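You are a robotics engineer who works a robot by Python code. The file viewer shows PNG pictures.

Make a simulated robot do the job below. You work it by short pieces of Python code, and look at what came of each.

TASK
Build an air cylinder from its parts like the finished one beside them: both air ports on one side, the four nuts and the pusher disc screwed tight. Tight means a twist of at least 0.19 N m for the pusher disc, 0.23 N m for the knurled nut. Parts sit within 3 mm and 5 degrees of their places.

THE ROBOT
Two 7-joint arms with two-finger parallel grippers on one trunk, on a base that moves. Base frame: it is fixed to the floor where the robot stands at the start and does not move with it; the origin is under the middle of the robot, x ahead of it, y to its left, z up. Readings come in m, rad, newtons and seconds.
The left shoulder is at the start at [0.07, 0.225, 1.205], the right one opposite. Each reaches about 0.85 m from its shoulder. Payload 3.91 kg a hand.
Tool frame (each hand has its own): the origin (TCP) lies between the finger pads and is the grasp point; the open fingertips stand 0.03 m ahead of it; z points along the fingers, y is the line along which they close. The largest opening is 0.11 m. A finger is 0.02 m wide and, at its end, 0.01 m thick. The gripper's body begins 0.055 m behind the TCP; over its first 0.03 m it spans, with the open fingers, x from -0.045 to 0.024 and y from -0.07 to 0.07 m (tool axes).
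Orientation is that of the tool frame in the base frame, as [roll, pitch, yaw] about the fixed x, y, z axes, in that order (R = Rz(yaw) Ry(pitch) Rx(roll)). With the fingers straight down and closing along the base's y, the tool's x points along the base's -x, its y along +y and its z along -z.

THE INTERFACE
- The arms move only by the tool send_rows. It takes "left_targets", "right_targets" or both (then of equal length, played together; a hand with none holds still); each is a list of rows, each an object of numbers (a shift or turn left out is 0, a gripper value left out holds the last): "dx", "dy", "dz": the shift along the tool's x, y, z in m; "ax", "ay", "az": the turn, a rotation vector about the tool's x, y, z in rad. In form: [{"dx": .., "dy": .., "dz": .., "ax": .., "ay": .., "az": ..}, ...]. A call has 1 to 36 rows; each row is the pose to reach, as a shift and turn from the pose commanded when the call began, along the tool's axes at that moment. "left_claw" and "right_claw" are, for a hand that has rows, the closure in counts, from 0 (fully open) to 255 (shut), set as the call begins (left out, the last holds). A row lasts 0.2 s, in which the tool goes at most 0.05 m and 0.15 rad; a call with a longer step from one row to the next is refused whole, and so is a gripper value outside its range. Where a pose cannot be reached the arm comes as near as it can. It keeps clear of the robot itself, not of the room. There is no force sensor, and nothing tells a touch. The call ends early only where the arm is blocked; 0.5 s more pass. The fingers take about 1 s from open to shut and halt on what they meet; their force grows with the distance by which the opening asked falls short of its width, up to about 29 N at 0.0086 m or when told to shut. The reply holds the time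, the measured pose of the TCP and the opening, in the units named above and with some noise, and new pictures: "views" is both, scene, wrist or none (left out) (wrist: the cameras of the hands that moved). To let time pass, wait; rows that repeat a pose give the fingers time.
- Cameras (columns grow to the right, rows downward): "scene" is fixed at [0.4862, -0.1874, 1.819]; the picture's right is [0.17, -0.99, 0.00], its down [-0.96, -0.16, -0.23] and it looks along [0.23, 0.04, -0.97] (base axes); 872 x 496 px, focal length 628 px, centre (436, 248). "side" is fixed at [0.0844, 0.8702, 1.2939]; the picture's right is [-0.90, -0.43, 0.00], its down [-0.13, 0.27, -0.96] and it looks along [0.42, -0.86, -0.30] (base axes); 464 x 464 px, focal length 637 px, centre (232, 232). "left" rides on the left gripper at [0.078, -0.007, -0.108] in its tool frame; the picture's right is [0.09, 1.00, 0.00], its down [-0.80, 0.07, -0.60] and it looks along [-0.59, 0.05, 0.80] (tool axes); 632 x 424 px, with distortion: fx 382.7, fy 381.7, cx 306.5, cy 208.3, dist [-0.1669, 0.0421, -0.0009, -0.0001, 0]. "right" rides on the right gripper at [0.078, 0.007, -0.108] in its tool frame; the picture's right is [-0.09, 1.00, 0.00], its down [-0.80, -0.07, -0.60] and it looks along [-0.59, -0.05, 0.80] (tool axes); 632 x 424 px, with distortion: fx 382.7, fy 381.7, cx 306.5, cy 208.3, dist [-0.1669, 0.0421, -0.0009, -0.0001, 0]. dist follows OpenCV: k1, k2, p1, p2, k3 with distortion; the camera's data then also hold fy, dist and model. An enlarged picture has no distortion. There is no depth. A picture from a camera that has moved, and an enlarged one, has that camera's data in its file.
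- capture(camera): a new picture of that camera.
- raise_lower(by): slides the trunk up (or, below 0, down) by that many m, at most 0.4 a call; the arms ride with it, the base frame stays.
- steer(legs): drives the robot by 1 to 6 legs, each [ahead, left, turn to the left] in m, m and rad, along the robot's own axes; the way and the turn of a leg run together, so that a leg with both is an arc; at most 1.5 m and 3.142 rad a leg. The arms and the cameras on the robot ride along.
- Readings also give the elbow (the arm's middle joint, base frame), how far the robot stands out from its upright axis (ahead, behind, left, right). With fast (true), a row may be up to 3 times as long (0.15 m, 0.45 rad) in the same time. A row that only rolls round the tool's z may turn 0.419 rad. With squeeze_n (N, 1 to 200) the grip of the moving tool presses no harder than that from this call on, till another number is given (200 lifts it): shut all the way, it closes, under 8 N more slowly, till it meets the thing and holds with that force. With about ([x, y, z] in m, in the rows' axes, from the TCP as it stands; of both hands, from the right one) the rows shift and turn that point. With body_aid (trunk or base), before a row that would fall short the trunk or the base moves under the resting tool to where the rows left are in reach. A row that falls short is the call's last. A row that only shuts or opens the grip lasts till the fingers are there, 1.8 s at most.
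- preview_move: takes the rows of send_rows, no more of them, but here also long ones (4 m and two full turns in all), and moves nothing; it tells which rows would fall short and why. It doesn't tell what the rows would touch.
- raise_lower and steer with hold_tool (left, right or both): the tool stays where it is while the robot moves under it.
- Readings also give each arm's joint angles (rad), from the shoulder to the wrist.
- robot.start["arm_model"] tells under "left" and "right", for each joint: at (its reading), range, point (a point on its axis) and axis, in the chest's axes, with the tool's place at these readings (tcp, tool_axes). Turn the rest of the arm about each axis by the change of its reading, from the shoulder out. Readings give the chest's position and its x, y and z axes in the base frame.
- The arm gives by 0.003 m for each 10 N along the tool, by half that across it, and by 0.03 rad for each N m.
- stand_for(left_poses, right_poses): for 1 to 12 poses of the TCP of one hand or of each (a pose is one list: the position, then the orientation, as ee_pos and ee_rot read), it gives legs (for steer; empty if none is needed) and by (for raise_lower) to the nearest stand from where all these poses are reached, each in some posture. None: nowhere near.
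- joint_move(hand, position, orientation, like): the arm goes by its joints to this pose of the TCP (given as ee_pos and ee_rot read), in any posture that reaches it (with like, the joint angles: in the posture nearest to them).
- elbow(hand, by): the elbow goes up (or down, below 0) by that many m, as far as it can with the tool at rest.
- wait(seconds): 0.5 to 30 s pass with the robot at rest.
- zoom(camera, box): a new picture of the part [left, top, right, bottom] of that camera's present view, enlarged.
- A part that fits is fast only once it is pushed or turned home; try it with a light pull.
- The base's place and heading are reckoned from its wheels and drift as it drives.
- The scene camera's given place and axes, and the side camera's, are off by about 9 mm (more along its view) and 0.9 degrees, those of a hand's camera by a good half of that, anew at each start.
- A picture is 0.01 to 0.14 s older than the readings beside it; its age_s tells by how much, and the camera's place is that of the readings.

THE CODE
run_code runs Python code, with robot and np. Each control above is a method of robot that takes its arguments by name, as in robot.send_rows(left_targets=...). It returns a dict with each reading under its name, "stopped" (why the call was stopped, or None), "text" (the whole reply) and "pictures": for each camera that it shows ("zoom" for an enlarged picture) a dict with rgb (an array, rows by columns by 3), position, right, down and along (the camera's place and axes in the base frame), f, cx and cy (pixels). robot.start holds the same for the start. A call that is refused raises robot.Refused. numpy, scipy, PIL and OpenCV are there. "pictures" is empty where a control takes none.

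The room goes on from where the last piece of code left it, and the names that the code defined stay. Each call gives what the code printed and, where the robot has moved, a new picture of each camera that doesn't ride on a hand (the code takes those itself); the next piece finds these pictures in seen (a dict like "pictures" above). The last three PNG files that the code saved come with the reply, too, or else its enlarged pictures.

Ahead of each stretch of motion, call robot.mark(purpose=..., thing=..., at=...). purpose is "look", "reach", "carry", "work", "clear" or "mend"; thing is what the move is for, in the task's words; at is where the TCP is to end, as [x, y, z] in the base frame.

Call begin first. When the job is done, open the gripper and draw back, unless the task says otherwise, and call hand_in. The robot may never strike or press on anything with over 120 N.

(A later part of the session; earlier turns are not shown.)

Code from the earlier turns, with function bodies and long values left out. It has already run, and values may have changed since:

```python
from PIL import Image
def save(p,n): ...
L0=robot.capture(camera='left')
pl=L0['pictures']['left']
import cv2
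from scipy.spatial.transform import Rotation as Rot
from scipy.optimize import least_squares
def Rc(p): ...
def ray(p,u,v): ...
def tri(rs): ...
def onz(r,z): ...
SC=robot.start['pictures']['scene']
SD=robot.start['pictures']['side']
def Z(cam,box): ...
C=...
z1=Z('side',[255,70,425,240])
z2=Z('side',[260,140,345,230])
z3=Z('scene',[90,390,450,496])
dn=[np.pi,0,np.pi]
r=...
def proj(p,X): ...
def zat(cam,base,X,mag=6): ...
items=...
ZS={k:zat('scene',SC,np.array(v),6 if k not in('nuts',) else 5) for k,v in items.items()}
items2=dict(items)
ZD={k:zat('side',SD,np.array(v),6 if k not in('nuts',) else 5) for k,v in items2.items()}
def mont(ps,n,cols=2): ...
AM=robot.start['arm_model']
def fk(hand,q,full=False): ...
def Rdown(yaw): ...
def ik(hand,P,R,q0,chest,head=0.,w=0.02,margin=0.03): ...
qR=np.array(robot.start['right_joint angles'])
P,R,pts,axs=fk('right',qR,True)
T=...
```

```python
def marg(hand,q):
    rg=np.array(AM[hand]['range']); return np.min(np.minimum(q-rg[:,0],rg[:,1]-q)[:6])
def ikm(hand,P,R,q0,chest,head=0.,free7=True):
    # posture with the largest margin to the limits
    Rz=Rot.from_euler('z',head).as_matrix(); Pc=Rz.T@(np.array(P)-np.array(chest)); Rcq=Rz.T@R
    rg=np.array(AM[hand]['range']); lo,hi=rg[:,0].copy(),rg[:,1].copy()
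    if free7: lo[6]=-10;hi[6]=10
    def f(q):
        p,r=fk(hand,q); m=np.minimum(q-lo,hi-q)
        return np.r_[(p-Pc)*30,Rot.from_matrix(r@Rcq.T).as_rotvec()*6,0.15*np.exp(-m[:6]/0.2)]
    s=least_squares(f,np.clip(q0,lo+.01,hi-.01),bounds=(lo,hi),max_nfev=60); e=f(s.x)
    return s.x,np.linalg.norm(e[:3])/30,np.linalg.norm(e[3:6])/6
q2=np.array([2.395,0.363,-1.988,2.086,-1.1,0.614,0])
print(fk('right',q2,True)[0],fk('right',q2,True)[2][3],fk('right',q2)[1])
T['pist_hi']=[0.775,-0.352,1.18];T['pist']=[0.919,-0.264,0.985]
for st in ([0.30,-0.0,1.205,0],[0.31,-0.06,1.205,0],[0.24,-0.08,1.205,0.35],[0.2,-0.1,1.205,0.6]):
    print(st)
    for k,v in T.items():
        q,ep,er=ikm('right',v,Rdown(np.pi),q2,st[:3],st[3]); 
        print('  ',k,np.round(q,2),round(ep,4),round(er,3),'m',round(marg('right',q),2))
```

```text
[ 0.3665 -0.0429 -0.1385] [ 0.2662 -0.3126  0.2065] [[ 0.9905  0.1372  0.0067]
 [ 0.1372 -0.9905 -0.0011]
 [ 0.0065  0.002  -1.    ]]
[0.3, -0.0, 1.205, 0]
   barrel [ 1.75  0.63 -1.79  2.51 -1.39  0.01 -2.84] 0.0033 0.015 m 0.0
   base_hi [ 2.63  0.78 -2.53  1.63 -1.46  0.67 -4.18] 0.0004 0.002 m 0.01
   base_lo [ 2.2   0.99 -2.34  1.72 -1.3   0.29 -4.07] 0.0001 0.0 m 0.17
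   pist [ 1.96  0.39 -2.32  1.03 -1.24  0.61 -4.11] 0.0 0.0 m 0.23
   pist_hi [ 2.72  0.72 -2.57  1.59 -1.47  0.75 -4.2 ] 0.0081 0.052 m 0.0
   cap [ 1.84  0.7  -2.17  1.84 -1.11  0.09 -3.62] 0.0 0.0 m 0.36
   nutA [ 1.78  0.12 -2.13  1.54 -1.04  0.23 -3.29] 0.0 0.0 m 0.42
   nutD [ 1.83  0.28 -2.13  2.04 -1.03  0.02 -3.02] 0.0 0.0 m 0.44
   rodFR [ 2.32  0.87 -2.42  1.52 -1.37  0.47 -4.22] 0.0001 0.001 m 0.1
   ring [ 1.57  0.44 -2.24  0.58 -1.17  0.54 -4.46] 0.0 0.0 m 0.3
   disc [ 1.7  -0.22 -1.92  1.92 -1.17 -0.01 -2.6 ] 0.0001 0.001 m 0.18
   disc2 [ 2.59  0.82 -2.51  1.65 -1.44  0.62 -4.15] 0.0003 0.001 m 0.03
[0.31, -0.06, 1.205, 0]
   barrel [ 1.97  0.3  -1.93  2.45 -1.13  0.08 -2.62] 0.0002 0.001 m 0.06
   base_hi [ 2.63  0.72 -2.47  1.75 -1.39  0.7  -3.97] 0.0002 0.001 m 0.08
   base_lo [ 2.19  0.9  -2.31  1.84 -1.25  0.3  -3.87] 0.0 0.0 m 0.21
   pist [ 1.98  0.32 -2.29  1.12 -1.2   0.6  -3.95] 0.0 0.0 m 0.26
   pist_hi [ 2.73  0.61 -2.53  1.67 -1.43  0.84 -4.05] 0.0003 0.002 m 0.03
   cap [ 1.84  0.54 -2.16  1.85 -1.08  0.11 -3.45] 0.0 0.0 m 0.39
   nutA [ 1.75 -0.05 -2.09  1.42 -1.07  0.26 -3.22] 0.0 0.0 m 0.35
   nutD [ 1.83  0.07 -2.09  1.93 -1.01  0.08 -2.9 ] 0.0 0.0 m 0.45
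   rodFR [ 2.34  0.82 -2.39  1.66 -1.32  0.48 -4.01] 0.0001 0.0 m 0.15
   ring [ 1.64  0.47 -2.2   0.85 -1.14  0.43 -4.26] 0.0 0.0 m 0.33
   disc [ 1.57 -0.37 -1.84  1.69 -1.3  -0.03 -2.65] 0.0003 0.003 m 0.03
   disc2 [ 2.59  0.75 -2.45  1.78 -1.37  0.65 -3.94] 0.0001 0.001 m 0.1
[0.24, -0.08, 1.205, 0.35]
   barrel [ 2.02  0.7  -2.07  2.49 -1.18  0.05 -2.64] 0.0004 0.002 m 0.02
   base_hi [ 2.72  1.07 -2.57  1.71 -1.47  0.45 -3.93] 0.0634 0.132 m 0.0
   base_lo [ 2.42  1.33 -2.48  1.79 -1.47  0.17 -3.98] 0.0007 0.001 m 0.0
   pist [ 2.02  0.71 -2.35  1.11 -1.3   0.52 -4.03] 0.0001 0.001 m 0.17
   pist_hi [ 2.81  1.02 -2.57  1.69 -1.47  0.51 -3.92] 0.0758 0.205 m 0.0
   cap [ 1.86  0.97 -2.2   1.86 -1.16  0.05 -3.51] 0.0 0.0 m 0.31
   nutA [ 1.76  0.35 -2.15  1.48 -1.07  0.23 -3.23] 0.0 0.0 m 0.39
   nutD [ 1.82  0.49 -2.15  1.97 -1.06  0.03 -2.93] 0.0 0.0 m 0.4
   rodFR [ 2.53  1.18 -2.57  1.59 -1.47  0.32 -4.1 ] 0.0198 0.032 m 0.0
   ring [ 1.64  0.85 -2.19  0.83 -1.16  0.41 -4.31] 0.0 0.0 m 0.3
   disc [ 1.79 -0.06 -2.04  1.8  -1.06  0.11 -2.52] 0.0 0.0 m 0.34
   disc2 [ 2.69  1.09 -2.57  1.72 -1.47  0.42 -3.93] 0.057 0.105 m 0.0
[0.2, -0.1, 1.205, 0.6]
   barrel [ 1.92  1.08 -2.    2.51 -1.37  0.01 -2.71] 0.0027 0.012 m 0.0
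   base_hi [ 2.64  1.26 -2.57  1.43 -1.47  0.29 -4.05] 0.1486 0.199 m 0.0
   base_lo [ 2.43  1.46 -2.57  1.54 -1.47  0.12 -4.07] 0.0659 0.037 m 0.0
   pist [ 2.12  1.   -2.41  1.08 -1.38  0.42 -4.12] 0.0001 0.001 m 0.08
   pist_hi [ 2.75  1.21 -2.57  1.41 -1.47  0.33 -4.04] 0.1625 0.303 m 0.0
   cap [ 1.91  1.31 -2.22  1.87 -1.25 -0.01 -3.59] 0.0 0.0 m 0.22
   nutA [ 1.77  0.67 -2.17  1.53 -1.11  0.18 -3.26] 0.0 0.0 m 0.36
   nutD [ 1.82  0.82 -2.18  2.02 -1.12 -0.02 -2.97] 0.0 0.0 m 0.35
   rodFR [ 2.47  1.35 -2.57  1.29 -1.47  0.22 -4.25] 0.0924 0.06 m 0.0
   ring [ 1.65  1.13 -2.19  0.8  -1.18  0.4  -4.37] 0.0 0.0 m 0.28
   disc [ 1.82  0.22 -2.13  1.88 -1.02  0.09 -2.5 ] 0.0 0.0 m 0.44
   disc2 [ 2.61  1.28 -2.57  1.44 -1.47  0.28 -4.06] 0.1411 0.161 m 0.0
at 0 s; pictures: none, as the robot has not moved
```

```python
import itertools,time
t0=time.time()
res=[]
keys=['barrel','pist','pist_hi','ring','disc','nutD','rodFR','disc2']
for x,y,h in itertools.product([0.27,0.31],[-0.18,-0.24],[-0.3,-0.5,-0.7]):
    out=[]
    for k in keys:
        q,ep,er=ikm('left',T[k],Rdown(np.pi),q2,[x,y,1.22],h)
        out.append(f"{k}:{marg('left',q):.2f}" + ('' if ep<0.001 else f'(!{ep:.3f})'))
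    print((x,y,h),' '.join(out))
print(time.time()-t0)
z1=Z('side',[260,230,464,464]); save(z1,'z1.png')
z2=Z('scene',[540,390,700,496]); save(z2,'z2.png')
```

```text
(0.27, -0.18, -0.3) barrel:0.00(!0.007) pist:0.22 pist_hi:0.23 ring:0.00(!0.023) disc:0.00(!0.004) nutD:0.25 rodFR:0.20 disc2:0.31
(0.27, -0.18, -0.5) barrel:0.00(!0.030) pist:0.26 pist_hi:0.23 ring:0.00(!0.004) disc:0.00(!0.009) nutD:0.13 rodFR:0.31 disc2:0.30
(0.27, -0.18, -0.7) barrel:0.00(!0.052) pist:0.21 pist_hi:0.17 ring:0.33 disc:0.00(!0.010) nutD:0.04 rodFR:0.28 disc2:0.24
(0.27, -0.24, -0.3) barrel:0.00(!0.024) pist:0.26 pist_hi:0.27 ring:0.00(!0.009) disc:0.06 nutD:0.23 rodFR:0.34 disc2:0.33
(0.27, -0.24, -0.5) barrel:0.00(!0.046) pist:0.25 pist_hi:0.22 ring:0.32 disc:0.03 nutD:0.12 rodFR:0.31 disc2:0.28
(0.27, -0.24, -0.7) barrel:0.00(!0.063) pist:0.17 pist_hi:0.12 ring:0.35 disc:0.10 nutD:0.06 rodFR:0.24 disc2:0.18
(0.31, -0.18, -0.3) barrel:0.00(!0.021) pist:0.30 pist_hi:0.30 ring:0.00(!0.010) disc:0.00(!0.018) nutD:0.14 rodFR:0.26 disc2:0.35
(0.31, -0.18, -0.5) barrel:0.00(!0.043) pist:0.28 pist_hi:0.29 ring:0.32 disc:0.00(!0.022) nutD:0.02 rodFR:0.35 disc2:0.34
(0.31, -0.18, -0.7) barrel:0.00(!0.065) pist:0.21 pist_hi:0.22 ring:0.36 disc:0.00(!0.012) nutD:0.00(!0.009) rodFR:0.30 disc2:0.27
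(0.31, -0.24, -0.3) barrel:0.00(!0.041) pist:0.30 pist_hi:0.34 ring:0.18 disc:0.00(!0.001) nutD:0.11 rodFR:0.38 disc2:0.38
(0.31, -0.24, -0.5) barrel:0.00(!0.062) pist:0.26 pist_hi:0.28 ring:0.36 disc:0.00(!0.002) nutD:0.02 rodFR:0.34 disc2:0.32
(0.31, -0.24, -0.7) barrel:0.00(!0.081) pist:0.16 pist_hi:0.15 ring:0.36 disc:0.08 nutD:0.00(!0.004) rodFR:0.26 disc2:0.21
14.43577766418457
at 0 s; pictures: z1.png, z2.png
```

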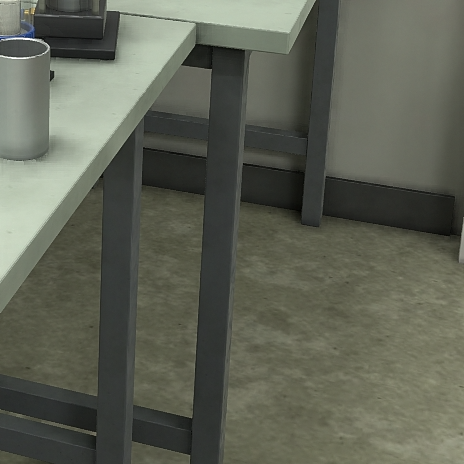

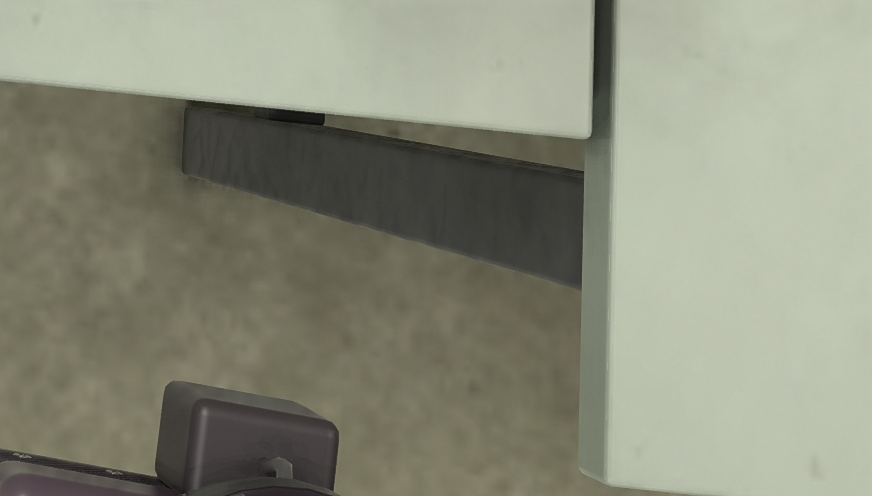

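```python
print('t1 corner',tri([ray(z2,590,137),ray(z1,196,22)]))
print('t2 corner',tri([ray(z2,610,483),ray(z1,291,33)]))
print('leg2 foot',onz(ray(z2,184,177),0),onz(ray(z2,186,108),0))
print('edge',onz(ray(SC,0,354),0.82),onz(ray(SC,400,391),0.82),onz(ray(SC,652,418),0.82))
print('wall',onz(ray(SC,400,98),0.82),onz(ray(SC,660,122),0.82))
print('leg1', onz(ray(z1,132,300),0.5),onz(ray(z1,132,300),0.55),onz(ray(z1,132,300),0.6))
for x,y,h,z in [(0.29,-0.03,0.0,1.25),(0.30,-0.04,0.1,1.25),(0.27,-0.04,0.15,1.25),(0.30,-0.04,0.0,1.22),(0.32,-0.04,0.0,1.25)]:
    out=[]
    for k in keys:
        q,ep,er=ikm('right',T[k],Rdown(np.pi),q2,[x,y,z],h)
        out.append(f"{k}:{marg('right',q):.2f}" + ('' if ep<0.001 else f'(!{ep:.3f})'))
    print((x,y,h,z),' '.join(out))
```

```text
t1 corner (array([ 0.5069, -0.5206,  0.8261]), [np.float64(0.005250494696088428), np.float64(0.005250494696088418)])
t2 corner (array([ 0.3992, -0.5383,  0.822 ]), [np.float64(0.007595744501993515), np.float64(0.007595744501993424)])
leg2 foot [ 0.4697 -0.5582  0.    ] [ 0.5095 -0.5546  0.    ]
edge [0.4395 0.5003 0.82  ] [ 0.4888 -0.1303  0.82  ] [ 0.5136 -0.5194  0.82  ]
wall [ 0.9769 -0.0408  0.82  ] [ 1.0072 -0.4898  0.82  ]
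leg1 [ 0.5333 -0.4157  0.5   ] [ 0.5051 -0.3347  0.55  ] [ 0.4768 -0.2537  0.6   ]
(0.29, -0.03, 0.0, 1.25) barrel:0.12 pist:0.27 pist_hi:0.05 ring:0.27 disc:0.13 nutD:0.44 rodFR:0.18 disc2:0.11
(0.3, -0.04, 0.1, 1.25) barrel:0.05 pist:0.27 pist_hi:0.00(!0.008) ring:0.37 disc:0.16 nutD:0.43 rodFR:0.11 disc2:0.03
(0.27, -0.04, 0.15, 1.25) barrel:0.08 pist:0.25 pist_hi:0.00(!0.014) ring:0.36 disc:0.23 nutD:0.43 rodFR:0.10 disc2:0.01
(0.3, -0.04, 0.0, 1.22) barrel:0.06 pist:0.26 pist_hi:0.03 ring:0.33 disc:0.09 nutD:0.45 rodFR:0.15 disc2:0.09
(0.32, -0.04, 0.0, 1.25) barrel:0.06 pist:0.29 pist_hi:0.04 ring:0.37 disc:0.07 nutD:0.44 rodFR:0.17 disc2:0.10
at 0 s; pictures: none, as the robot has not moved
```

```python
for st in ([0,0,1.205,0],[0.0,0,1.25,0],[0.1,-0.08,1.25,0],[0.15,-0.12,1.25,-0.2]):
    for P in ([0.548,-0.114,0.92],[0.548,-0.114,1.0],[0.548,-0.114,1.14]):
        q,ep,er=ikm('left',P,Rdown(np.pi),q2,st[:3],st[3]); print(st,P,np.round(q,2),round(ep,4),round(marg('left',q),2))
keys=['pist','pist_hi','ring','disc','nutD','nutA','cap','base_lo','rodFR','disc2']
for x,y,h,z in [(0.27,-0.24,-0.55,1.25),(0.28,-0.24,-0.55,1.25),(0.28,-0.25,-0.5,1.25),(0.27,-0.25,-0.6,1.27),(0.28,-0.23,-0.6,1.27)]:
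    out=[]
    for k in keys:
        q,ep,er=ikm('left',T[k],Rdown(np.pi),q2,[x,y,z],h)
        out.append(f"{k}:{marg('left',q):.2f}" + ('' if ep<0.001 else f'(!{ep:.3f})'))
    print((x,y,h,z),' '.join(out))
def Rside(head,up=True,tilt=0.):
    z=np.array([np.cos(head)*np.cos(tilt),np.sin(head)*np.cos(tilt),-np.sin(tilt)]); y=np.array([np.sin(head),-np.cos(head),0])*(1 if up else -1); x=np.cross(y,z); return np.stack([x,y,z],1)
print(Rside(1.4))
for up in (True,False):
  for hd in (1.2,1.4,1.62):
    q,ep,er=ikm('right',[0.775,-0.352,1.035],Rside(hd,up),qR,[0.275,-0.24,1.25],-0.55)
    e=Rot.from_euler('z',-0.55).apply(fk('right',q,True)[2][3])+[0.275,-0.24,1.25]
    print(up,hd,np.round(q,2),round(ep,4),round(er,3),round(marg('right',q),2),e)
```

```text
[0, 0, 1.205, 0] [0.548, -0.114, 0.92] [ 1.76 -0.4  -2.21  0.74 -1.16  0.63 -3.49] 0.0026 0.0
[0, 0, 1.205, 0] [0.548, -0.114, 1.0] [ 2.   -0.4  -2.3   0.85 -1.08  0.87 -3.38] 0.0022 0.0
[0, 0, 1.205, 0] [0.548, -0.114, 1.14] [ 2.4  -0.4  -2.54  0.99 -0.45  1.29 -2.89] 0.004 0.0
[0.0, 0, 1.25, 0] [0.548, -0.114, 0.92] [ 1.63 -0.4  -2.18  0.67 -1.16  0.52 -3.54] 0.0041 0.0
[0.0, 0, 1.25, 0] [0.548, -0.114, 1.0] [ 1.86 -0.4  -2.24  0.79 -1.14  0.73 -3.45] 0.0022 0.0
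[0.0, 0, 1.25, 0] [0.548, -0.114, 1.14] [ 2.3  -0.4  -2.46  0.98 -0.7   1.17 -3.07] 0.0036 0.0
[0.1, -0.08, 1.25, 0] [0.548, -0.114, 0.92] [ 1.82 -0.   -2.11  1.52 -1.05  0.27 -3.19] 0.0 0.4
[0.1, -0.08, 1.25, 0] [0.548, -0.114, 1.0] [ 2.05  0.01 -2.1   1.61 -1.03  0.46 -3.12] 0.0 0.41
[0.1, -0.08, 1.25, 0] [0.548, -0.114, 1.14] [ 2.41  0.01 -2.11  1.6  -1.02  0.83 -3.12] 0.0 0.41
[0.15, -0.12, 1.25, -0.2] [0.548, -0.114, 0.92] [ 1.87  0.41 -2.15  1.99 -1.05  0.08 -2.99] 0.0 0.41
[0.15, -0.12, 1.25, -0.2] [0.548, -0.114, 1.0] [ 2.14  0.42 -2.15  2.07 -1.05  0.3  -2.93] 0.0 0.42
[0.15, -0.12, 1.25, -0.2] [0.548, -0.114, 1.14] [ 2.54  0.42 -2.12  2.06 -1.08  0.72 -2.95] 0.0 0.39
(0.27, -0.24, -0.55, 1.25) pist:0.26 pist_hi:0.23 ring:0.35 disc:0.11 nutD:0.17 nutA:0.53 cap:0.34 base_lo:0.35 rodFR:0.32 disc2:0.28
(0.28, -0.24, -0.55, 1.25) pist:0.26 pist_hi:0.24 ring:0.36 disc:0.10 nutD:0.14 nutA:0.49 cap:0.34 base_lo:0.35 rodFR:0.32 disc2:0.29
(0.28, -0.25, -0.5, 1.25) pist:0.27 pist_hi:0.26 ring:0.35 disc:0.11 nutD:0.16 nutA:0.45 cap:0.34 base_lo:0.36 rodFR:0.33 disc2:0.30
(0.27, -0.25, -0.6, 1.27) pist:0.26 pist_hi:0.22 ring:0.38 disc:0.19 nutD:0.20 nutA:0.56 cap:0.36 base_lo:0.34 rodFR:0.31 disc2:0.26
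(0.28, -0.23, -0.6, 1.27) pist:0.27 pist_hi:0.24 ring:0.38 disc:0.14 nutD:0.17 nutA:0.51 cap:0.36 base_lo:0.35 rodFR:0.32 disc2:0.29
[[ 0.      0.9854  0.17  ]
 [ 0.     -0.17    0.9854]
 [ 1.      0.     -0.    ]]
True 1.2 [-1.15  2.57  0.76  1.95  0.39  0.3   4.73] 0.1172 0.345 0.0 [ 0.3419 -0.721   1.3438]
True 1.4 [-1.15  2.57  0.77  1.91  0.38  0.45  4.7 ] 0.1248 0.408 0.0 [ 0.342  -0.7209  1.3439]
True 1.62 [-1.15  2.57  0.79  1.88  0.35  0.6   4.66] 0.1351 0.49 0.0 [ 0.3421 -0.7207  1.3442]
False 1.2 [-1.15  2.57  0.76  1.95  0.39  0.3   1.59] 0.1172 0.345 0.0 [ 0.3419 -0.721   1.3438]
False 1.4 [-1.15  2.57  0.77  1.91  0.38  0.45  1.56] 0.1247 0.408 0.0 [ 0.342  -0.7209  1.3439]
False 1.62 [-1.15  2.57  0.79  1.88  0.35  0.6   1.51] 0.1351 0.489 0.0 [ 0.3421 -0.7207  1.3442]
at 0 s; pictures: none, as the robot has not moved
```

```python
rng=np.random.default_rng(0)
def multi(hand,P,R,chest,h,n=14):
    rg=np.array(AM[hand]['range']); sols=[]
    for i in range(n):
        q0=rng.uniform(rg[:,0],rg[:,1])
        q,ep,er=ikm(hand,P,R,q0,chest,h)
        q[6]=(q[6]+np.pi)%(2*np.pi)-np.pi
        if ep<0.002 and er<0.02 and not any(np.abs(q-s)[:6].max()<0.2 for s in sols): sols.append(q)
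    return sols
ch=[0.275,-0.24,1.26];h=-0.55
for hd,tl in ((1.3,0),(1.3,0.3)):
    for q in multi('right',[0.775,-0.352,1.035],Rside(hd,True,tl),ch,h):
        e=Rot.from_euler('z',h).apply(fk('right',q,True)[2][3])+ch
        print(hd,tl,np.round(q,2),round(marg('right',q),2),e)
print('left hold, straight stand')
ch=[0.3,-0.04,1.26];h=0
for hd,tl in ((-1.3,0),):
    for q in multi('left',[0.775,-0.352,1.035],Rside(hd,True,tl),ch,h):
        e=Rot.from_euler('z',h).apply(fk('left',q,True)[2][3])+ch
        print(hd,tl,np.round(q,2),round(marg('left',q),2),e)
```

```text
1.3 0 [ 1.19  0.3  -1.66  1.24 -0.05  0.89 -2.02] 0.7 [ 0.4088 -0.6662  1.1502]
1.3 0 [ 1.02  0.25 -1.28  1.18 -0.61  0.83 -2.43] 0.66 [ 0.4017 -0.647   1.1115]
1.3 0.3 [ 1.29  0.31 -1.58  1.31 -0.47  0.69 -2.17] 0.71 [ 0.4169 -0.6729  1.1819]
left hold, straight stand
-1.3 0 [ 0.97  0.01 -1.56  1.29  0.14  0.07 -2.14] 0.41 [0.6147 0.1692 1.092 ]
at 0 s; pictures: none, as the robot has not moved
```

```python
def leg(cur,goal):
    th=goal[2]-cur[2]; d=np.array(goal[:2])-np.array(cur[:2]); a=-(cur[2]+th/2)
    v=np.array([[np.cos(a),-np.sin(a)],[np.sin(a),np.cos(a)]])@d/np.sinc(th/2/np.pi)
    return [float(v[0]),float(v[1]),float(th)]
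def pose(r,hand): return np.array(r[hand+'_ee_pos']),Rot.from_euler('xyz',r[hand+'_ee_rot']).as_matrix()
VIEWS={}
def grab(name,cam='left'):
    r=robot.capture(camera=cam); p=r['pictures'][cam]; VIEWS[name]=dict(p=p,r={k:v for k,v in r.items() if k not in('pictures','text')},cam=cam,z={}); return p
VIEWS['L0']=dict(p=pl,r={k:v for k,v in L0.items() if k not in('pictures','text')},cam='left',z={})
VIEWS['L0']['z']['disc']=Z('left',[300,150,405,220])
VIEWS['L0']['z']['nut']=Z('left',[170,215,300,290])
VIEWS['L0']['z']['f1']=Z('left',[115,115,220,185])
VIEWS['L0']['z']['f2']=Z('left',[410,135,515,205])
FG0=Z('side',[260,140,345,230]); FG1=Z('side',[335,110,412,187])
robot.mark(purpose='reach',thing='barrel',at=[0.548,-0.114,0.92])
r=robot.raise_lower(by=0.06)
print(r['text'])
r=robot.steer(legs=[leg(r['robot x, y, heading'],[0.165,-0.10,-0.15])])
print(r['text'])
p=grab('L1'); save(p,'l.png')
```

```text
time_s: 1.3
left_ee_pos: [0.373, 0.0428, 1.1223]
left_ee_rot: [3.139, -0.003, 3.141]
left_opening: 0.1101
left_joint angles: [2.393, 0.363, -1.986, 2.086, -1.103, 0.616, -3.004]
left_elbow: [0.2712, 0.3152, 1.4708]
right_ee_pos: [0.3804, -0.3437, 1.1253]
right_ee_rot: [3.139, -0.001, -3.141]
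right_opening: 0.1096
right_joint angles: [-0.213, 2.087, 0.408, 2.131, -1.414, 0.506, 2.335]
right_elbow: [0.1222, -0.479, 1.4109]
trunk travel left (down, up): [-0.76, 0.18]
robot x, y, heading: [0.0009, 0.0008, 0.005]
stands out: [0.433, 0.265, 0.381, 0.565]
chest position: [0.004, -0.0015, 1.2634]
chest axes: [[1.0, 0.0, -0.0035], [0.0, 1.0, 0.0015], [0.0035, -0.0015, 1.0]]
time_s: 3.6
left_ee_pos: [0.5383, -0.119, 1.1238]
left_ee_rot: [3.137, -0.004, 2.987]
left_opening: 0.1101
left_joint angles: [2.395, 0.363, -1.984, 2.087, -1.103, 0.616, -3.004]
left_elbow: [0.4766, 0.1652, 1.4717]
right_ee_pos: [0.4861, -0.5017, 1.1267]
right_ee_rot: [3.139, -0.003, 2.984]
right_opening: 0.1096
right_joint angles: [-0.211, 2.087, 0.408, 2.133, -1.415, 0.506, 2.335]
right_elbow: [0.2067, -0.5968, 1.4132]
trunk travel left (down, up): [-0.76, 0.18]
robot x, y, heading: [0.1626, -0.0997, -0.154]
stands out: [0.433, 0.265, 0.381, 0.565]
chest position: [0.1674, -0.106, 1.2648]
chest axes: [[0.9879, -0.1549, -0.0038], [0.1549, 0.9879, 0.0019], [0.0035, -0.0024, 1.0]]
at 4 s; pictures: scene, side, l.png
```

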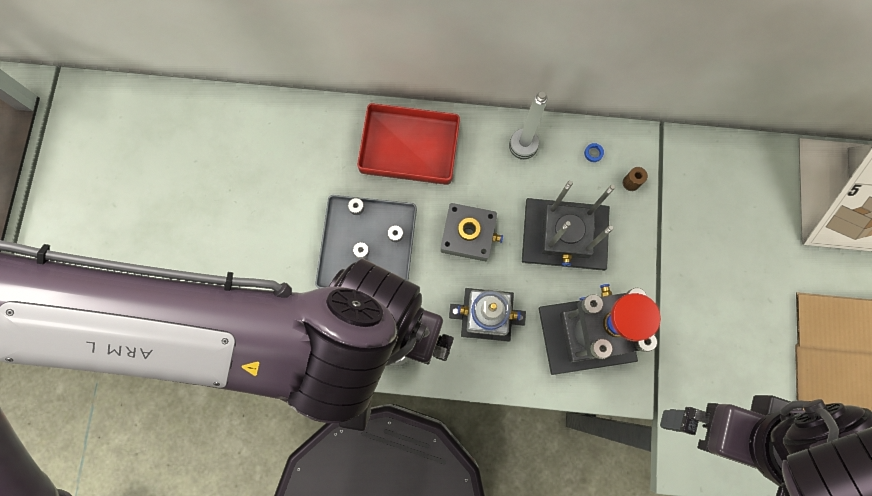

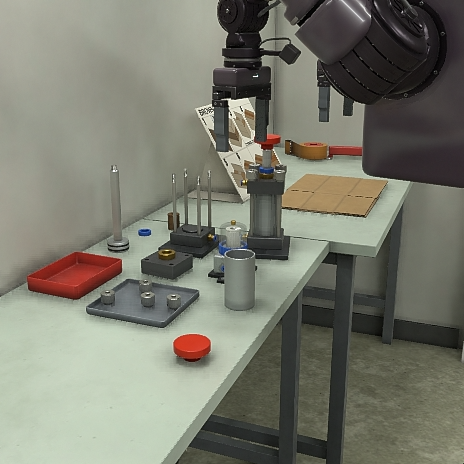

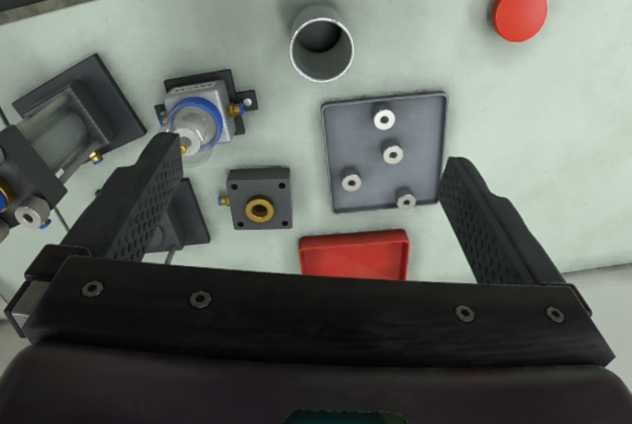

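```python
def zpx(cam,u,v,mag=6,W=632,H=424):
    w=W/mag/2;h=H/mag/2;u=min(max(u,w),W-w); v=min(max(v,h),H-h); return Z(cam,[u-w,v-h,u+w,v+h])
V=VIEWS['L1']['z']
V['barrel']=zpx('left',322,46,5); V['cap']=zpx('left',258,200); V['nuts']=zpx('left',380,160,3.5); V['disc']=zpx('left',520,25); V['fin']=zpx('left',40,205); V['f1']=zpx('left',165,160); V['f2']=zpx('left',465,180)
FG2=zpx('side',242,118,5,464,464)
mont([V['barrel'],V['cap'],V['nuts'],V['disc']],'z1.png'); mont([V['fin'],FG2,V['f1'],V['f2']],'z2.png')
print({k:(v if k!='rgb' else v.shape) for k,v in V['cap'].items()})
print({k:(v if k!='rgb' else v.shape) for k,v in VIEWS['L1']['p'].items()})
print({k:(v if k!='rgb' else v.shape) for k,v in FG2.items()})
```

```text
{'position': array([ 0.4592, -0.1132,  1.2325]), 'right': array([0.0682, 0.9976, 0.0029]), 'down': array([ 0.8035, -0.0566,  0.5925]), 'along': array([ 0.5913, -0.0381, -0.8056]), 'f': 2246.1, 'cx': 604.6, 'cy': 260.0, 'age_s': 0.015, 'rgb': (421, 632, 3)}
{'position': array([ 0.4592, -0.1132,  1.2325]), 'right': array([0.0682, 0.9976, 0.0029]), 'down': array([ 0.8035, -0.0566,  0.5925]), 'along': array([ 0.5913, -0.0381, -0.8056]), 'f': 382.7, 'cx': 306.5, 'cy': 208.3, 'fy': 381.7, 'dist': array([-0.1669,  0.0421, -0.0009, -0.0001,  0.    ]), 'model': 'radial', 'age_s': 0.015, 'rgb': (424, 632, 3)}
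{'position': array([0.0844, 0.8702, 1.2939]), 'right': array([-0.9006, -0.4346,  0.    ]), 'down': array([-0.1286,  0.2666, -0.9552]), 'along': array([ 0.4152, -0.8602, -0.296 ]), 'f': 3187.1, 'cx': 182.0, 'cy': 802.0, 'age_s': 0.082, 'rgb': (464, 464, 3)}
at 4 s; pictures: z1.png, z2.png
```

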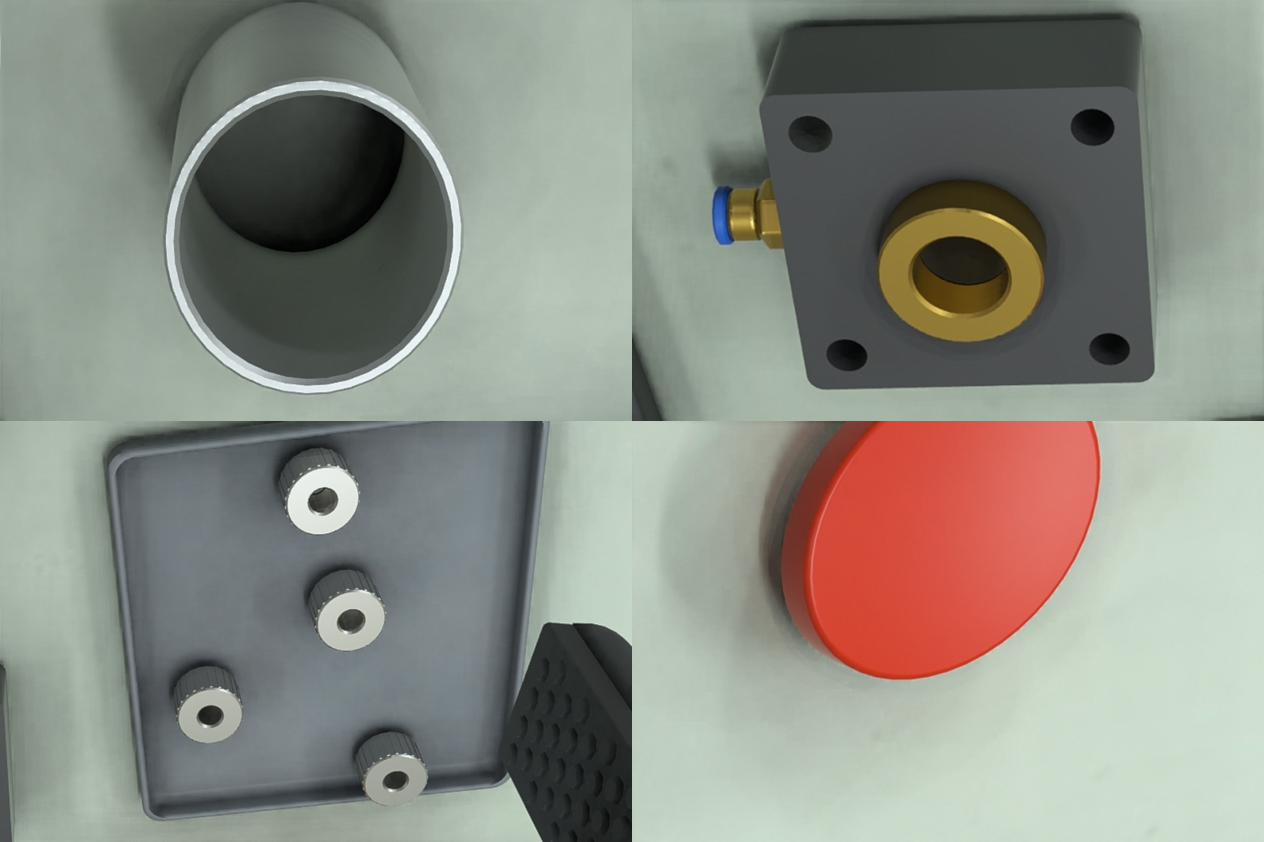

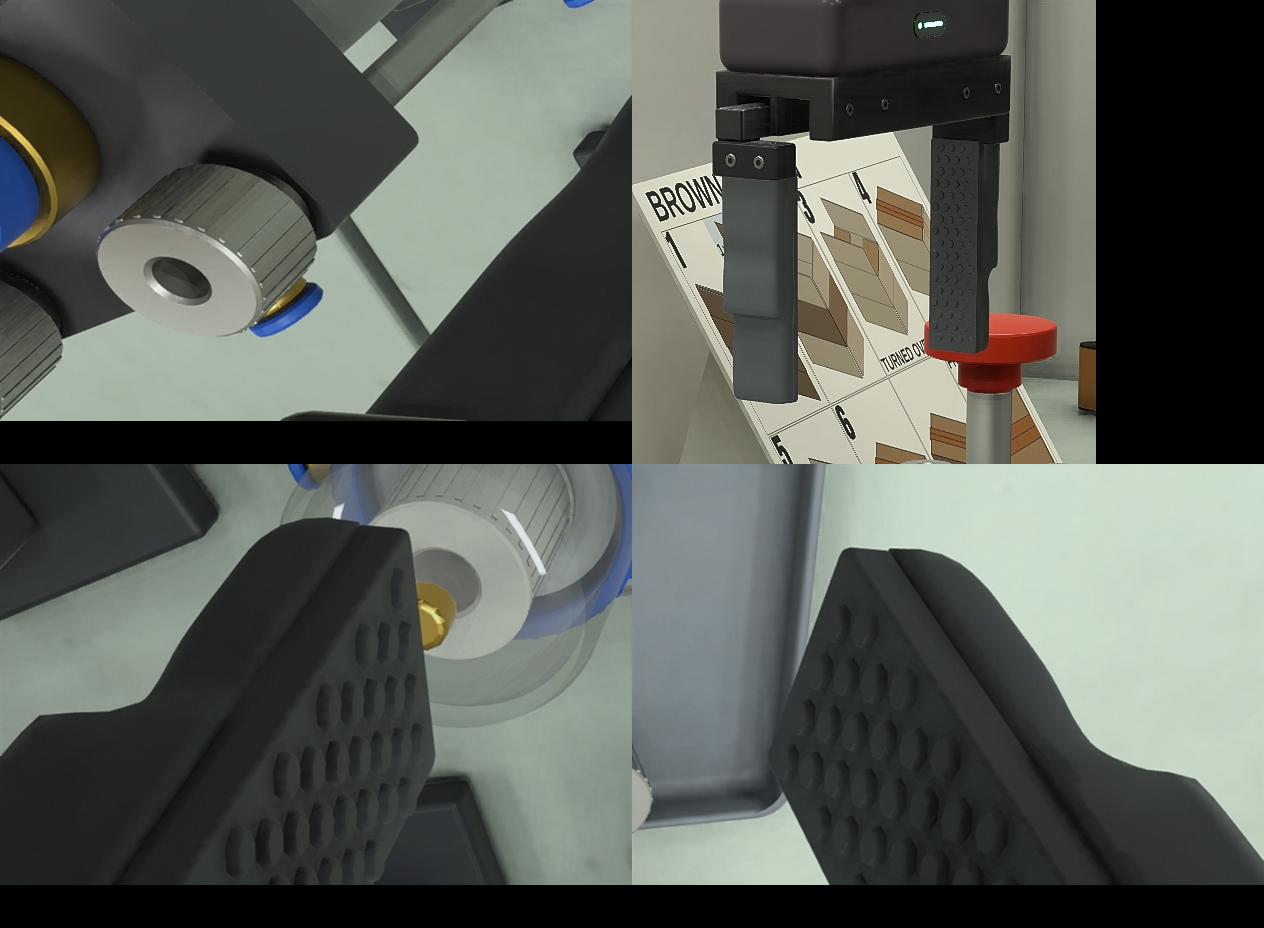

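```python
from scipy.ndimage import map_coordinates, gaussian_filter
def circ(C,r,a,R=None):
    P=np.stack([np.cos(a),np.sin(a),0*a],1)*r
    return np.array(C)+(P if R is None else P@R.T)
def fitc(p,uv,z,r0,w=5,n=90,sign=0,arc=None,it=3,R=None,C0=None,fixr=False):
    im=gaussian_filter(p['rgb'].astype(float),(0.8,0.8,0)); H,W=im.shape[:2]
    C=onz(ray(p,*uv),z) if C0 is None else np.array(C0,float); r=r0
    a=np.linspace(0,2*np.pi,n,endpoint=False) if arc is None else np.radians(np.linspace(arc[0],arc[1],n))
    Rr=np.eye(3) if R is None else R
    for k in range(it):
        q=proj(p,circ(C,r,a,R)); t=proj(p,circ(C,r,a+1e-3,R))-q; t/=np.linalg.norm(t,axis=1)[:,None]
        nn=np.stack([t[:,1],-t[:,0]],1); nn*=np.sign(np.sum(nn*(q-proj(p,C)),1))[:,None]
        ww=w if k==0 else max(2.0,w/2); s=np.arange(-ww-.5,ww+.51,0.25)
        S=q[:,None]+s[None,:,None]*nn[:,None]
        pr=np.stack([map_coordinates(im[...,c],[S[...,1],S[...,0]],order=1,mode='nearest') for c in range(3)],-1)
        g=pr[:,4:]-pr[:,:-4]; gm=np.linalg.norm(g,axis=2) if sign==0 else sign*g.mean(2)
        j=gm.argmax(1); off=s[2:-2][j]; st=gm.max(1)
        ok=(q[:,0]>3)&(q[:,0]<W-4)&(q[:,1]>3)&(q[:,1]<H-4)&(st>3)
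        E=q+off[:,None]*nn
        def f(x):
            Cx=C+Rr@np.array([x[0],x[1],0]); return np.sum((proj(p,circ(Cx,r+(0 if fixr else x[2]),a,R))-E)*nn,1)[ok]
        s_=least_squares(f,np.zeros(3),loss='cauchy',f_scale=0.5,x_scale=1e-3); x=s_.x
        C=C+Rr@np.array([x[0],x[1],0]); r+=0 if fixr else x[2]; e=f(x*0)
    return dict(uv=proj(p,C)[0],C=C,r=r,med=np.median(np.abs(e)),E=E[ok],p=p,a=a,R=R)
def showfits(fs,name,size=240,cols=5):
    ims=[]
    for k,F in fs:
        q=proj(F['p'],circ(F['C'],F['r'],np.linspace(0,6.283,48),F['R'])); c=F['uv']; h=max(np.abs(q-c).max()*1.35,14); sc=size/2/h
        M=np.array([[sc,0,size/2-sc*c[0]],[0,sc,size/2-sc*c[1]]]); im=cv2.warpAffine(F['p']['rgb'],M,(size,size),flags=cv2.INTER_CUBIC)
        for u in q: cv2.circle(im,tuple(np.round((u-c)*sc+size/2).astype(int).tolist()),1,(0,255,0),-1)
        cv2.putText(im,f"{k} r{F['r']*1000:.2f} e{F['med']:.2f}",(2,12),0,0.42,(255,255,0),1); ims.append(im)
    mont(ims,name,cols)
OBS=[] # (view, feature, picture, uv, sigma_px)
fs=[]
def add(view,feat,p,uv,z,r0,sig=0.7,**kw):
    F=fitc(p,uv,z,r0,**kw); OBS.append((view,feat,p,F['uv'],sig)); fs.append((view+':'+feat,F)); return F
V=VIEWS['L1']['z']
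add('L1','barrel',V['barrel'],(314,235),0.915,0.0245,sign=1,w=6)
for k,uv in dict(holeNR=(178,133),holeNL=(460,127),holeFR=(215,355),holeFL=(477,349)).items(): add('L1',k,V['cap'],uv,0.852,0.0043,sign=1)
add('L1','bush',V['cap'],(329,275),0.864,0.017)
for k,uv in dict(nutD=(323,80),nutC=(351,201),nutB=(210,295),nutA=(396,360)).items(): add('L1',k,V['nuts'],uv,0.842,0.0043,sign=1,w=3)
add('L1','fin_nutFL',V['fin'],(178,280),1.0135,0.0043,sign=1,w=8)
for k,uv in dict(holeFL=(349,112),holeFR=(565,155),holeNL=(306,321),holeNR=(524,365)).items(): add('scene',k,ZS['cap'],uv,0.852,0.0043,sign=1)
add('scene','bush',ZS['cap'],(438,227),0.864,0.017)
for k,uv in dict(holeFL=(115,241),holeNL=(263,270),holeNR=(356,216)).items(): add('side',k,ZD['cap'],uv,0.852,0.0043,sign=1,w=3)
add('side','bush',ZD['cap'],(237,196),0.864,0.0105,w=4)
add('side','barrel',ZD['barrel'],(245,124),0.915,0.0255,w=4)
showfits(fs,'z1.png')
for nm in('L0','L1'):
    P,R=pose(VIEWS[nm]['r'],'left'); p=VIEWS[nm]['p']; print(R.T@(p['position']-P),(R.T@Rc(p)).T.ravel())
mont([ZS['barrel'],ZS['nuts'],ZS['base'],ZS['fin']],'z2.png')
```

```text
Traceback (most recent call last):
  File "code17", line 51, in <module>
    P,R=pose(VIEWS[nm]['r'],'left'); p=VIEWS[nm]['p']; print(R.T@(p['position']-P),(R.T@Rc(p)).T.ravel())
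        ~~~~^^^^^^^^^^^^^^^^^^^^^^^
  File "code15", line 6, in pose
    def pose(r,hand): return np.array(r[hand+'_ee_pos']),Rot.from_euler('xyz',r[hand+'_ee_rot']).as_matrix()
                                      ~^^^^^^^^^^^^^^^^
KeyError: 'left_ee_pos'
at 4 s; pictures: z1.png
```

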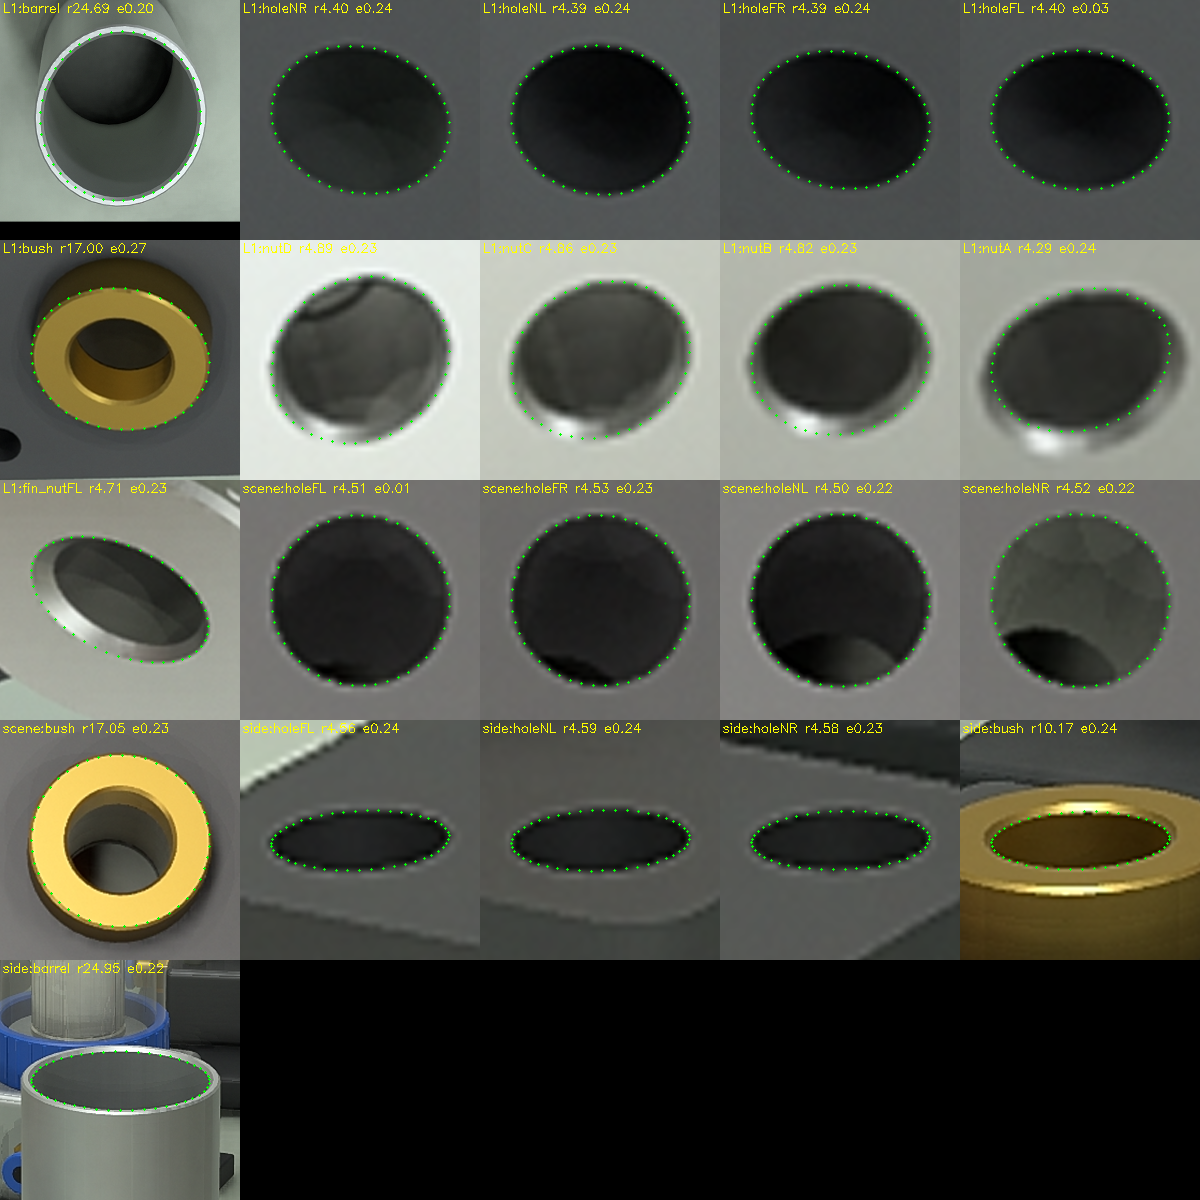

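```python
LAST=r
VIEWS['L0']['r']=robot.start; VIEWS['L1']['r']=r
def grab(name,cam='left'):
    p=robot.capture(camera=cam)['pictures'][cam]; VIEWS[name]=dict(p=p,r=LAST,cam=cam,z={}); return p
for nm in('L0','L1'):
    P,R=pose(VIEWS[nm]['r'],'left'); p=VIEWS[nm]['p']; print(R.T@(p['position']-P),(R.T@Rc(p)).T.ravel())
def conv(p,uv,p2): # same ray in another picture of the same camera
    o,d=ray(p,*uv); return proj(p2,o+d)[0]
fs=[]
def addc(view,feat,p,src,z,r0,**kw): return add(view,feat,p,conv(src[0],src[1:],p),z,r0,**kw)
addc('scene','barrel',ZS['barrel'],C['barrel'][0],0.915,0.025,sign=1,w=4)
for k in('nutA','nutB','nutC','nutD'):
    addc('scene',k,ZS['nuts'],C[k][0],0.842,0.0047,sign=1,w=3)
    addc('side',k,ZD['nuts'],C[k][1],0.842,0.0047,sign=1,w=2,sig=1.0)
for k in('rodFL','rodFR','rodNL','rodNR'):
    addc('scene',k,ZS['base'],C[k][0],0.999,0.0031,w=2.5)
addc('scene','piston_top',ZS['piston'],C['piston_top'][0],1.017,0.005,w=3)
addc('scene','ring',ZS['ring'],C['ring'][0],0.835,0.0105,w=4)
addc('side','ring',ZD['ring'],C['ring'][1],0.835,0.0105,w=2,sig=1.2)
addc('scene','disc',ZS['disc'],C['disc'][0],0.84,0.0275,w=5)
addc('side','disc',ZD['disc'],C['disc'][1],0.84,0.027,w=5)
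addc('scene','fin_nutFL',ZS['fin'],C['fin_nutFL'][0],1.0135,0.0047,sign=1,w=3)
addc('side','fin_nutFL',ZD['fintop'],C['fin_nutFL'][1],1.0135,0.0047,sign=1,w=2,sig=1.0)
add('L0','disc',VIEWS['L0']['z']['disc'],conv(pl,(351,190),VIEWS['L0']['z']['disc']),0.84,0.0275,w=8)
add('L0','nutD',VIEWS['L0']['z']['nut'],conv(pl,(226,258),VIEWS['L0']['z']['nut']),0.842,0.0047,w=4,sign=1)
add('L1','disc',V['disc'],(325,75),0.84,0.0275,w=15,sig=2)
showfits(fs,'z1.png')
def up(p,box,s=4):
    x0,y0,x1,y1=box; return cv2.resize(p['rgb'][y0:y1,x0:x1],None,fx=s,fy=s,interpolation=cv2.INTER_CUBIC)
Image.fromarray(up(ZD['basetop'],(100,90,360,220))).save('z2.png')
mont([up(FG2,(80,340,200,420),5),up(FG2,(270,300,390,380),5),up(FG0,(85,385,205,464),5),up(FG0,(230,285,350,365),5)],'z3.png')
```

```text
[ 0.0809 -0.0061 -0.1074] [ 0.0893  0.9961 -0.0009 -0.7997  0.0711 -0.5963 -0.5938  0.054   0.8029]
[ 0.0795 -0.006  -0.1084] [ 0.0862  0.9962  0.002  -0.8003  0.0705 -0.5954 -0.5933  0.0497  0.8035]
at 4 s; pictures: z1.png, z2.png, z3.png
```

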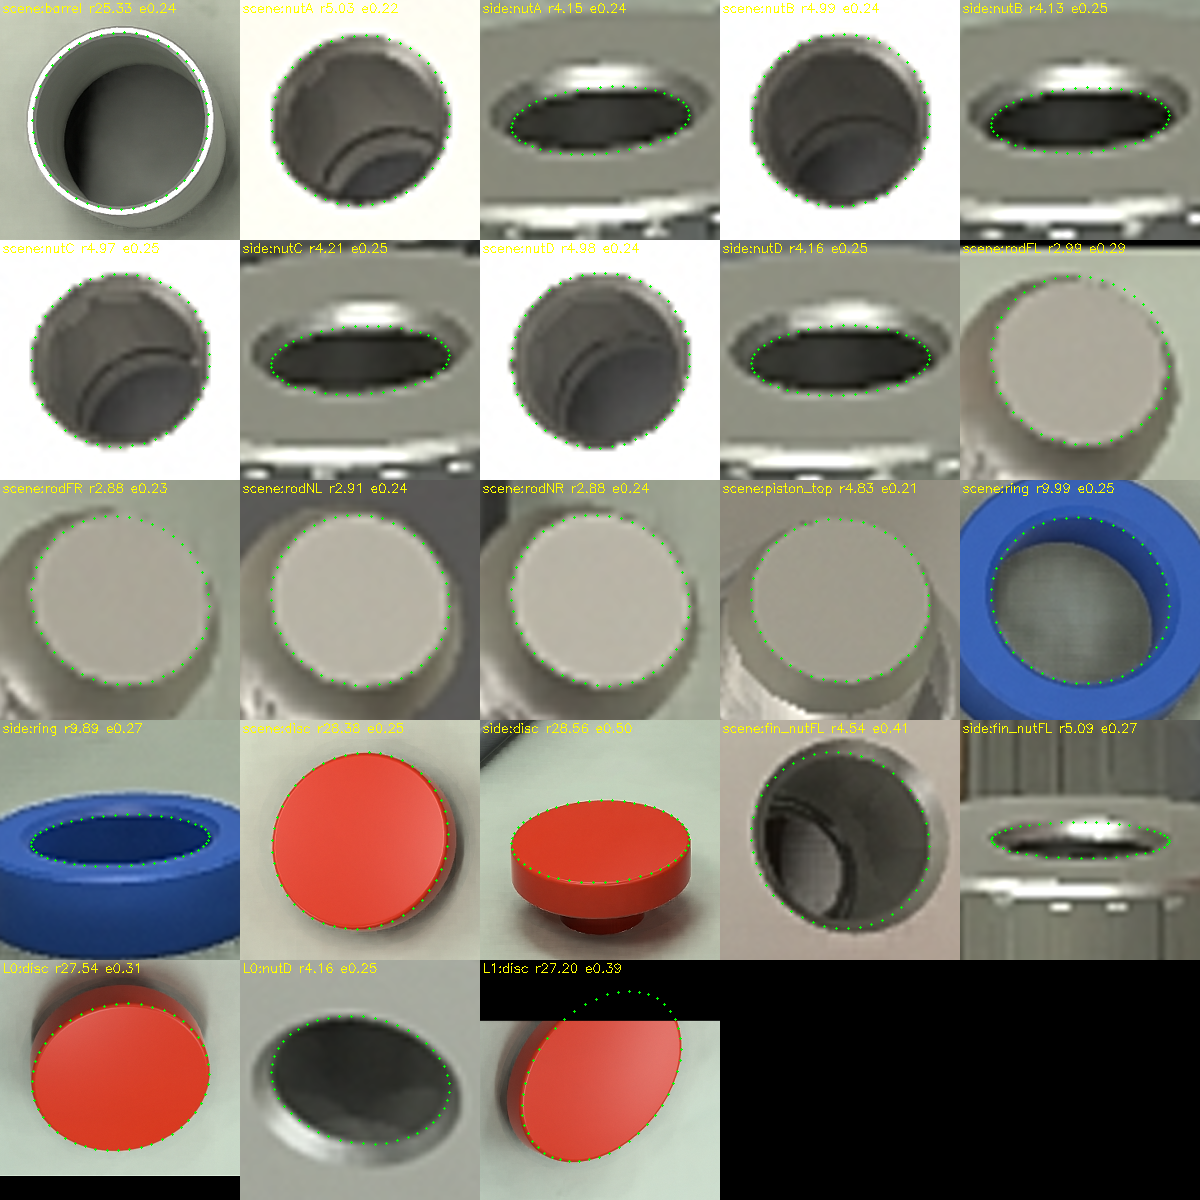

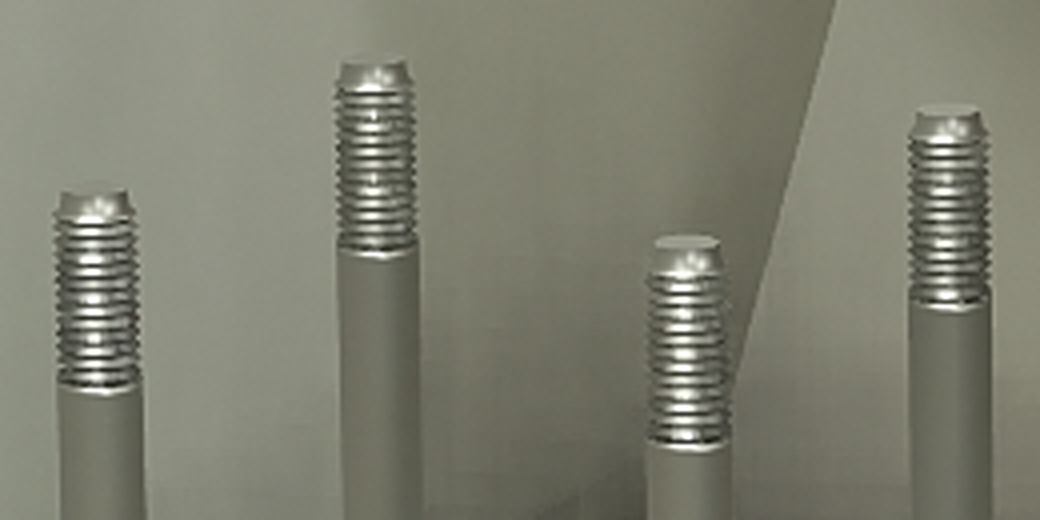

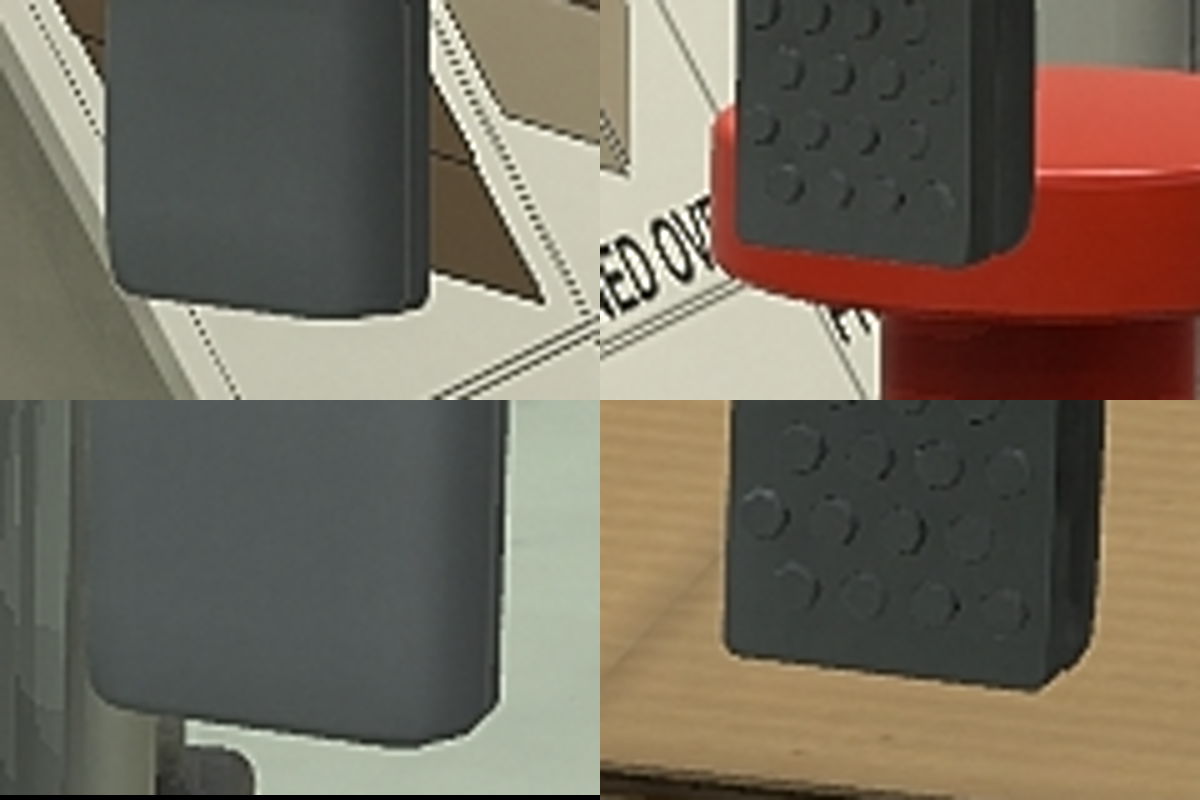

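```python
for i in range(2):
    r=robot.wait(seconds=0.5); p=robot.capture(camera='left')['pictures']['left']
    print(r['time_s'],r['left_ee_pos'],r['left_ee_rot'],r['left_opening'],r['chest position'],r['robot x, y, heading'],r['left_joint angles'],p['position'],p['right'],p['along'])
LAST=r
```

```text
4.1 [0.5387, -0.1188, 1.1237] [3.137, -0.002, 2.987] 0.1101 [0.1668, -0.1062, 1.2647] [0.1625, -0.0996, -0.154] [2.393, 0.363, -1.986, 2.084, -1.103, 0.616, -3.004] [ 0.4596 -0.113   1.2324] [0.0677 0.9977 0.0026] [ 0.5914 -0.038  -0.8056]
4.7 [0.5384, -0.1182, 1.1247] [3.139, -0.002, 2.987] 0.1101 [0.1663, -0.1059, 1.2647] [0.1625, -0.0996, -0.154] [2.395, 0.363, -1.986, 2.086, -1.103, 0.616, -3.004] [ 0.4596 -0.1125  1.2316] [0.0676 0.9977 0.0024] [ 0.5914 -0.0381 -0.8055]
at 5 s; pictures: scene, side
```

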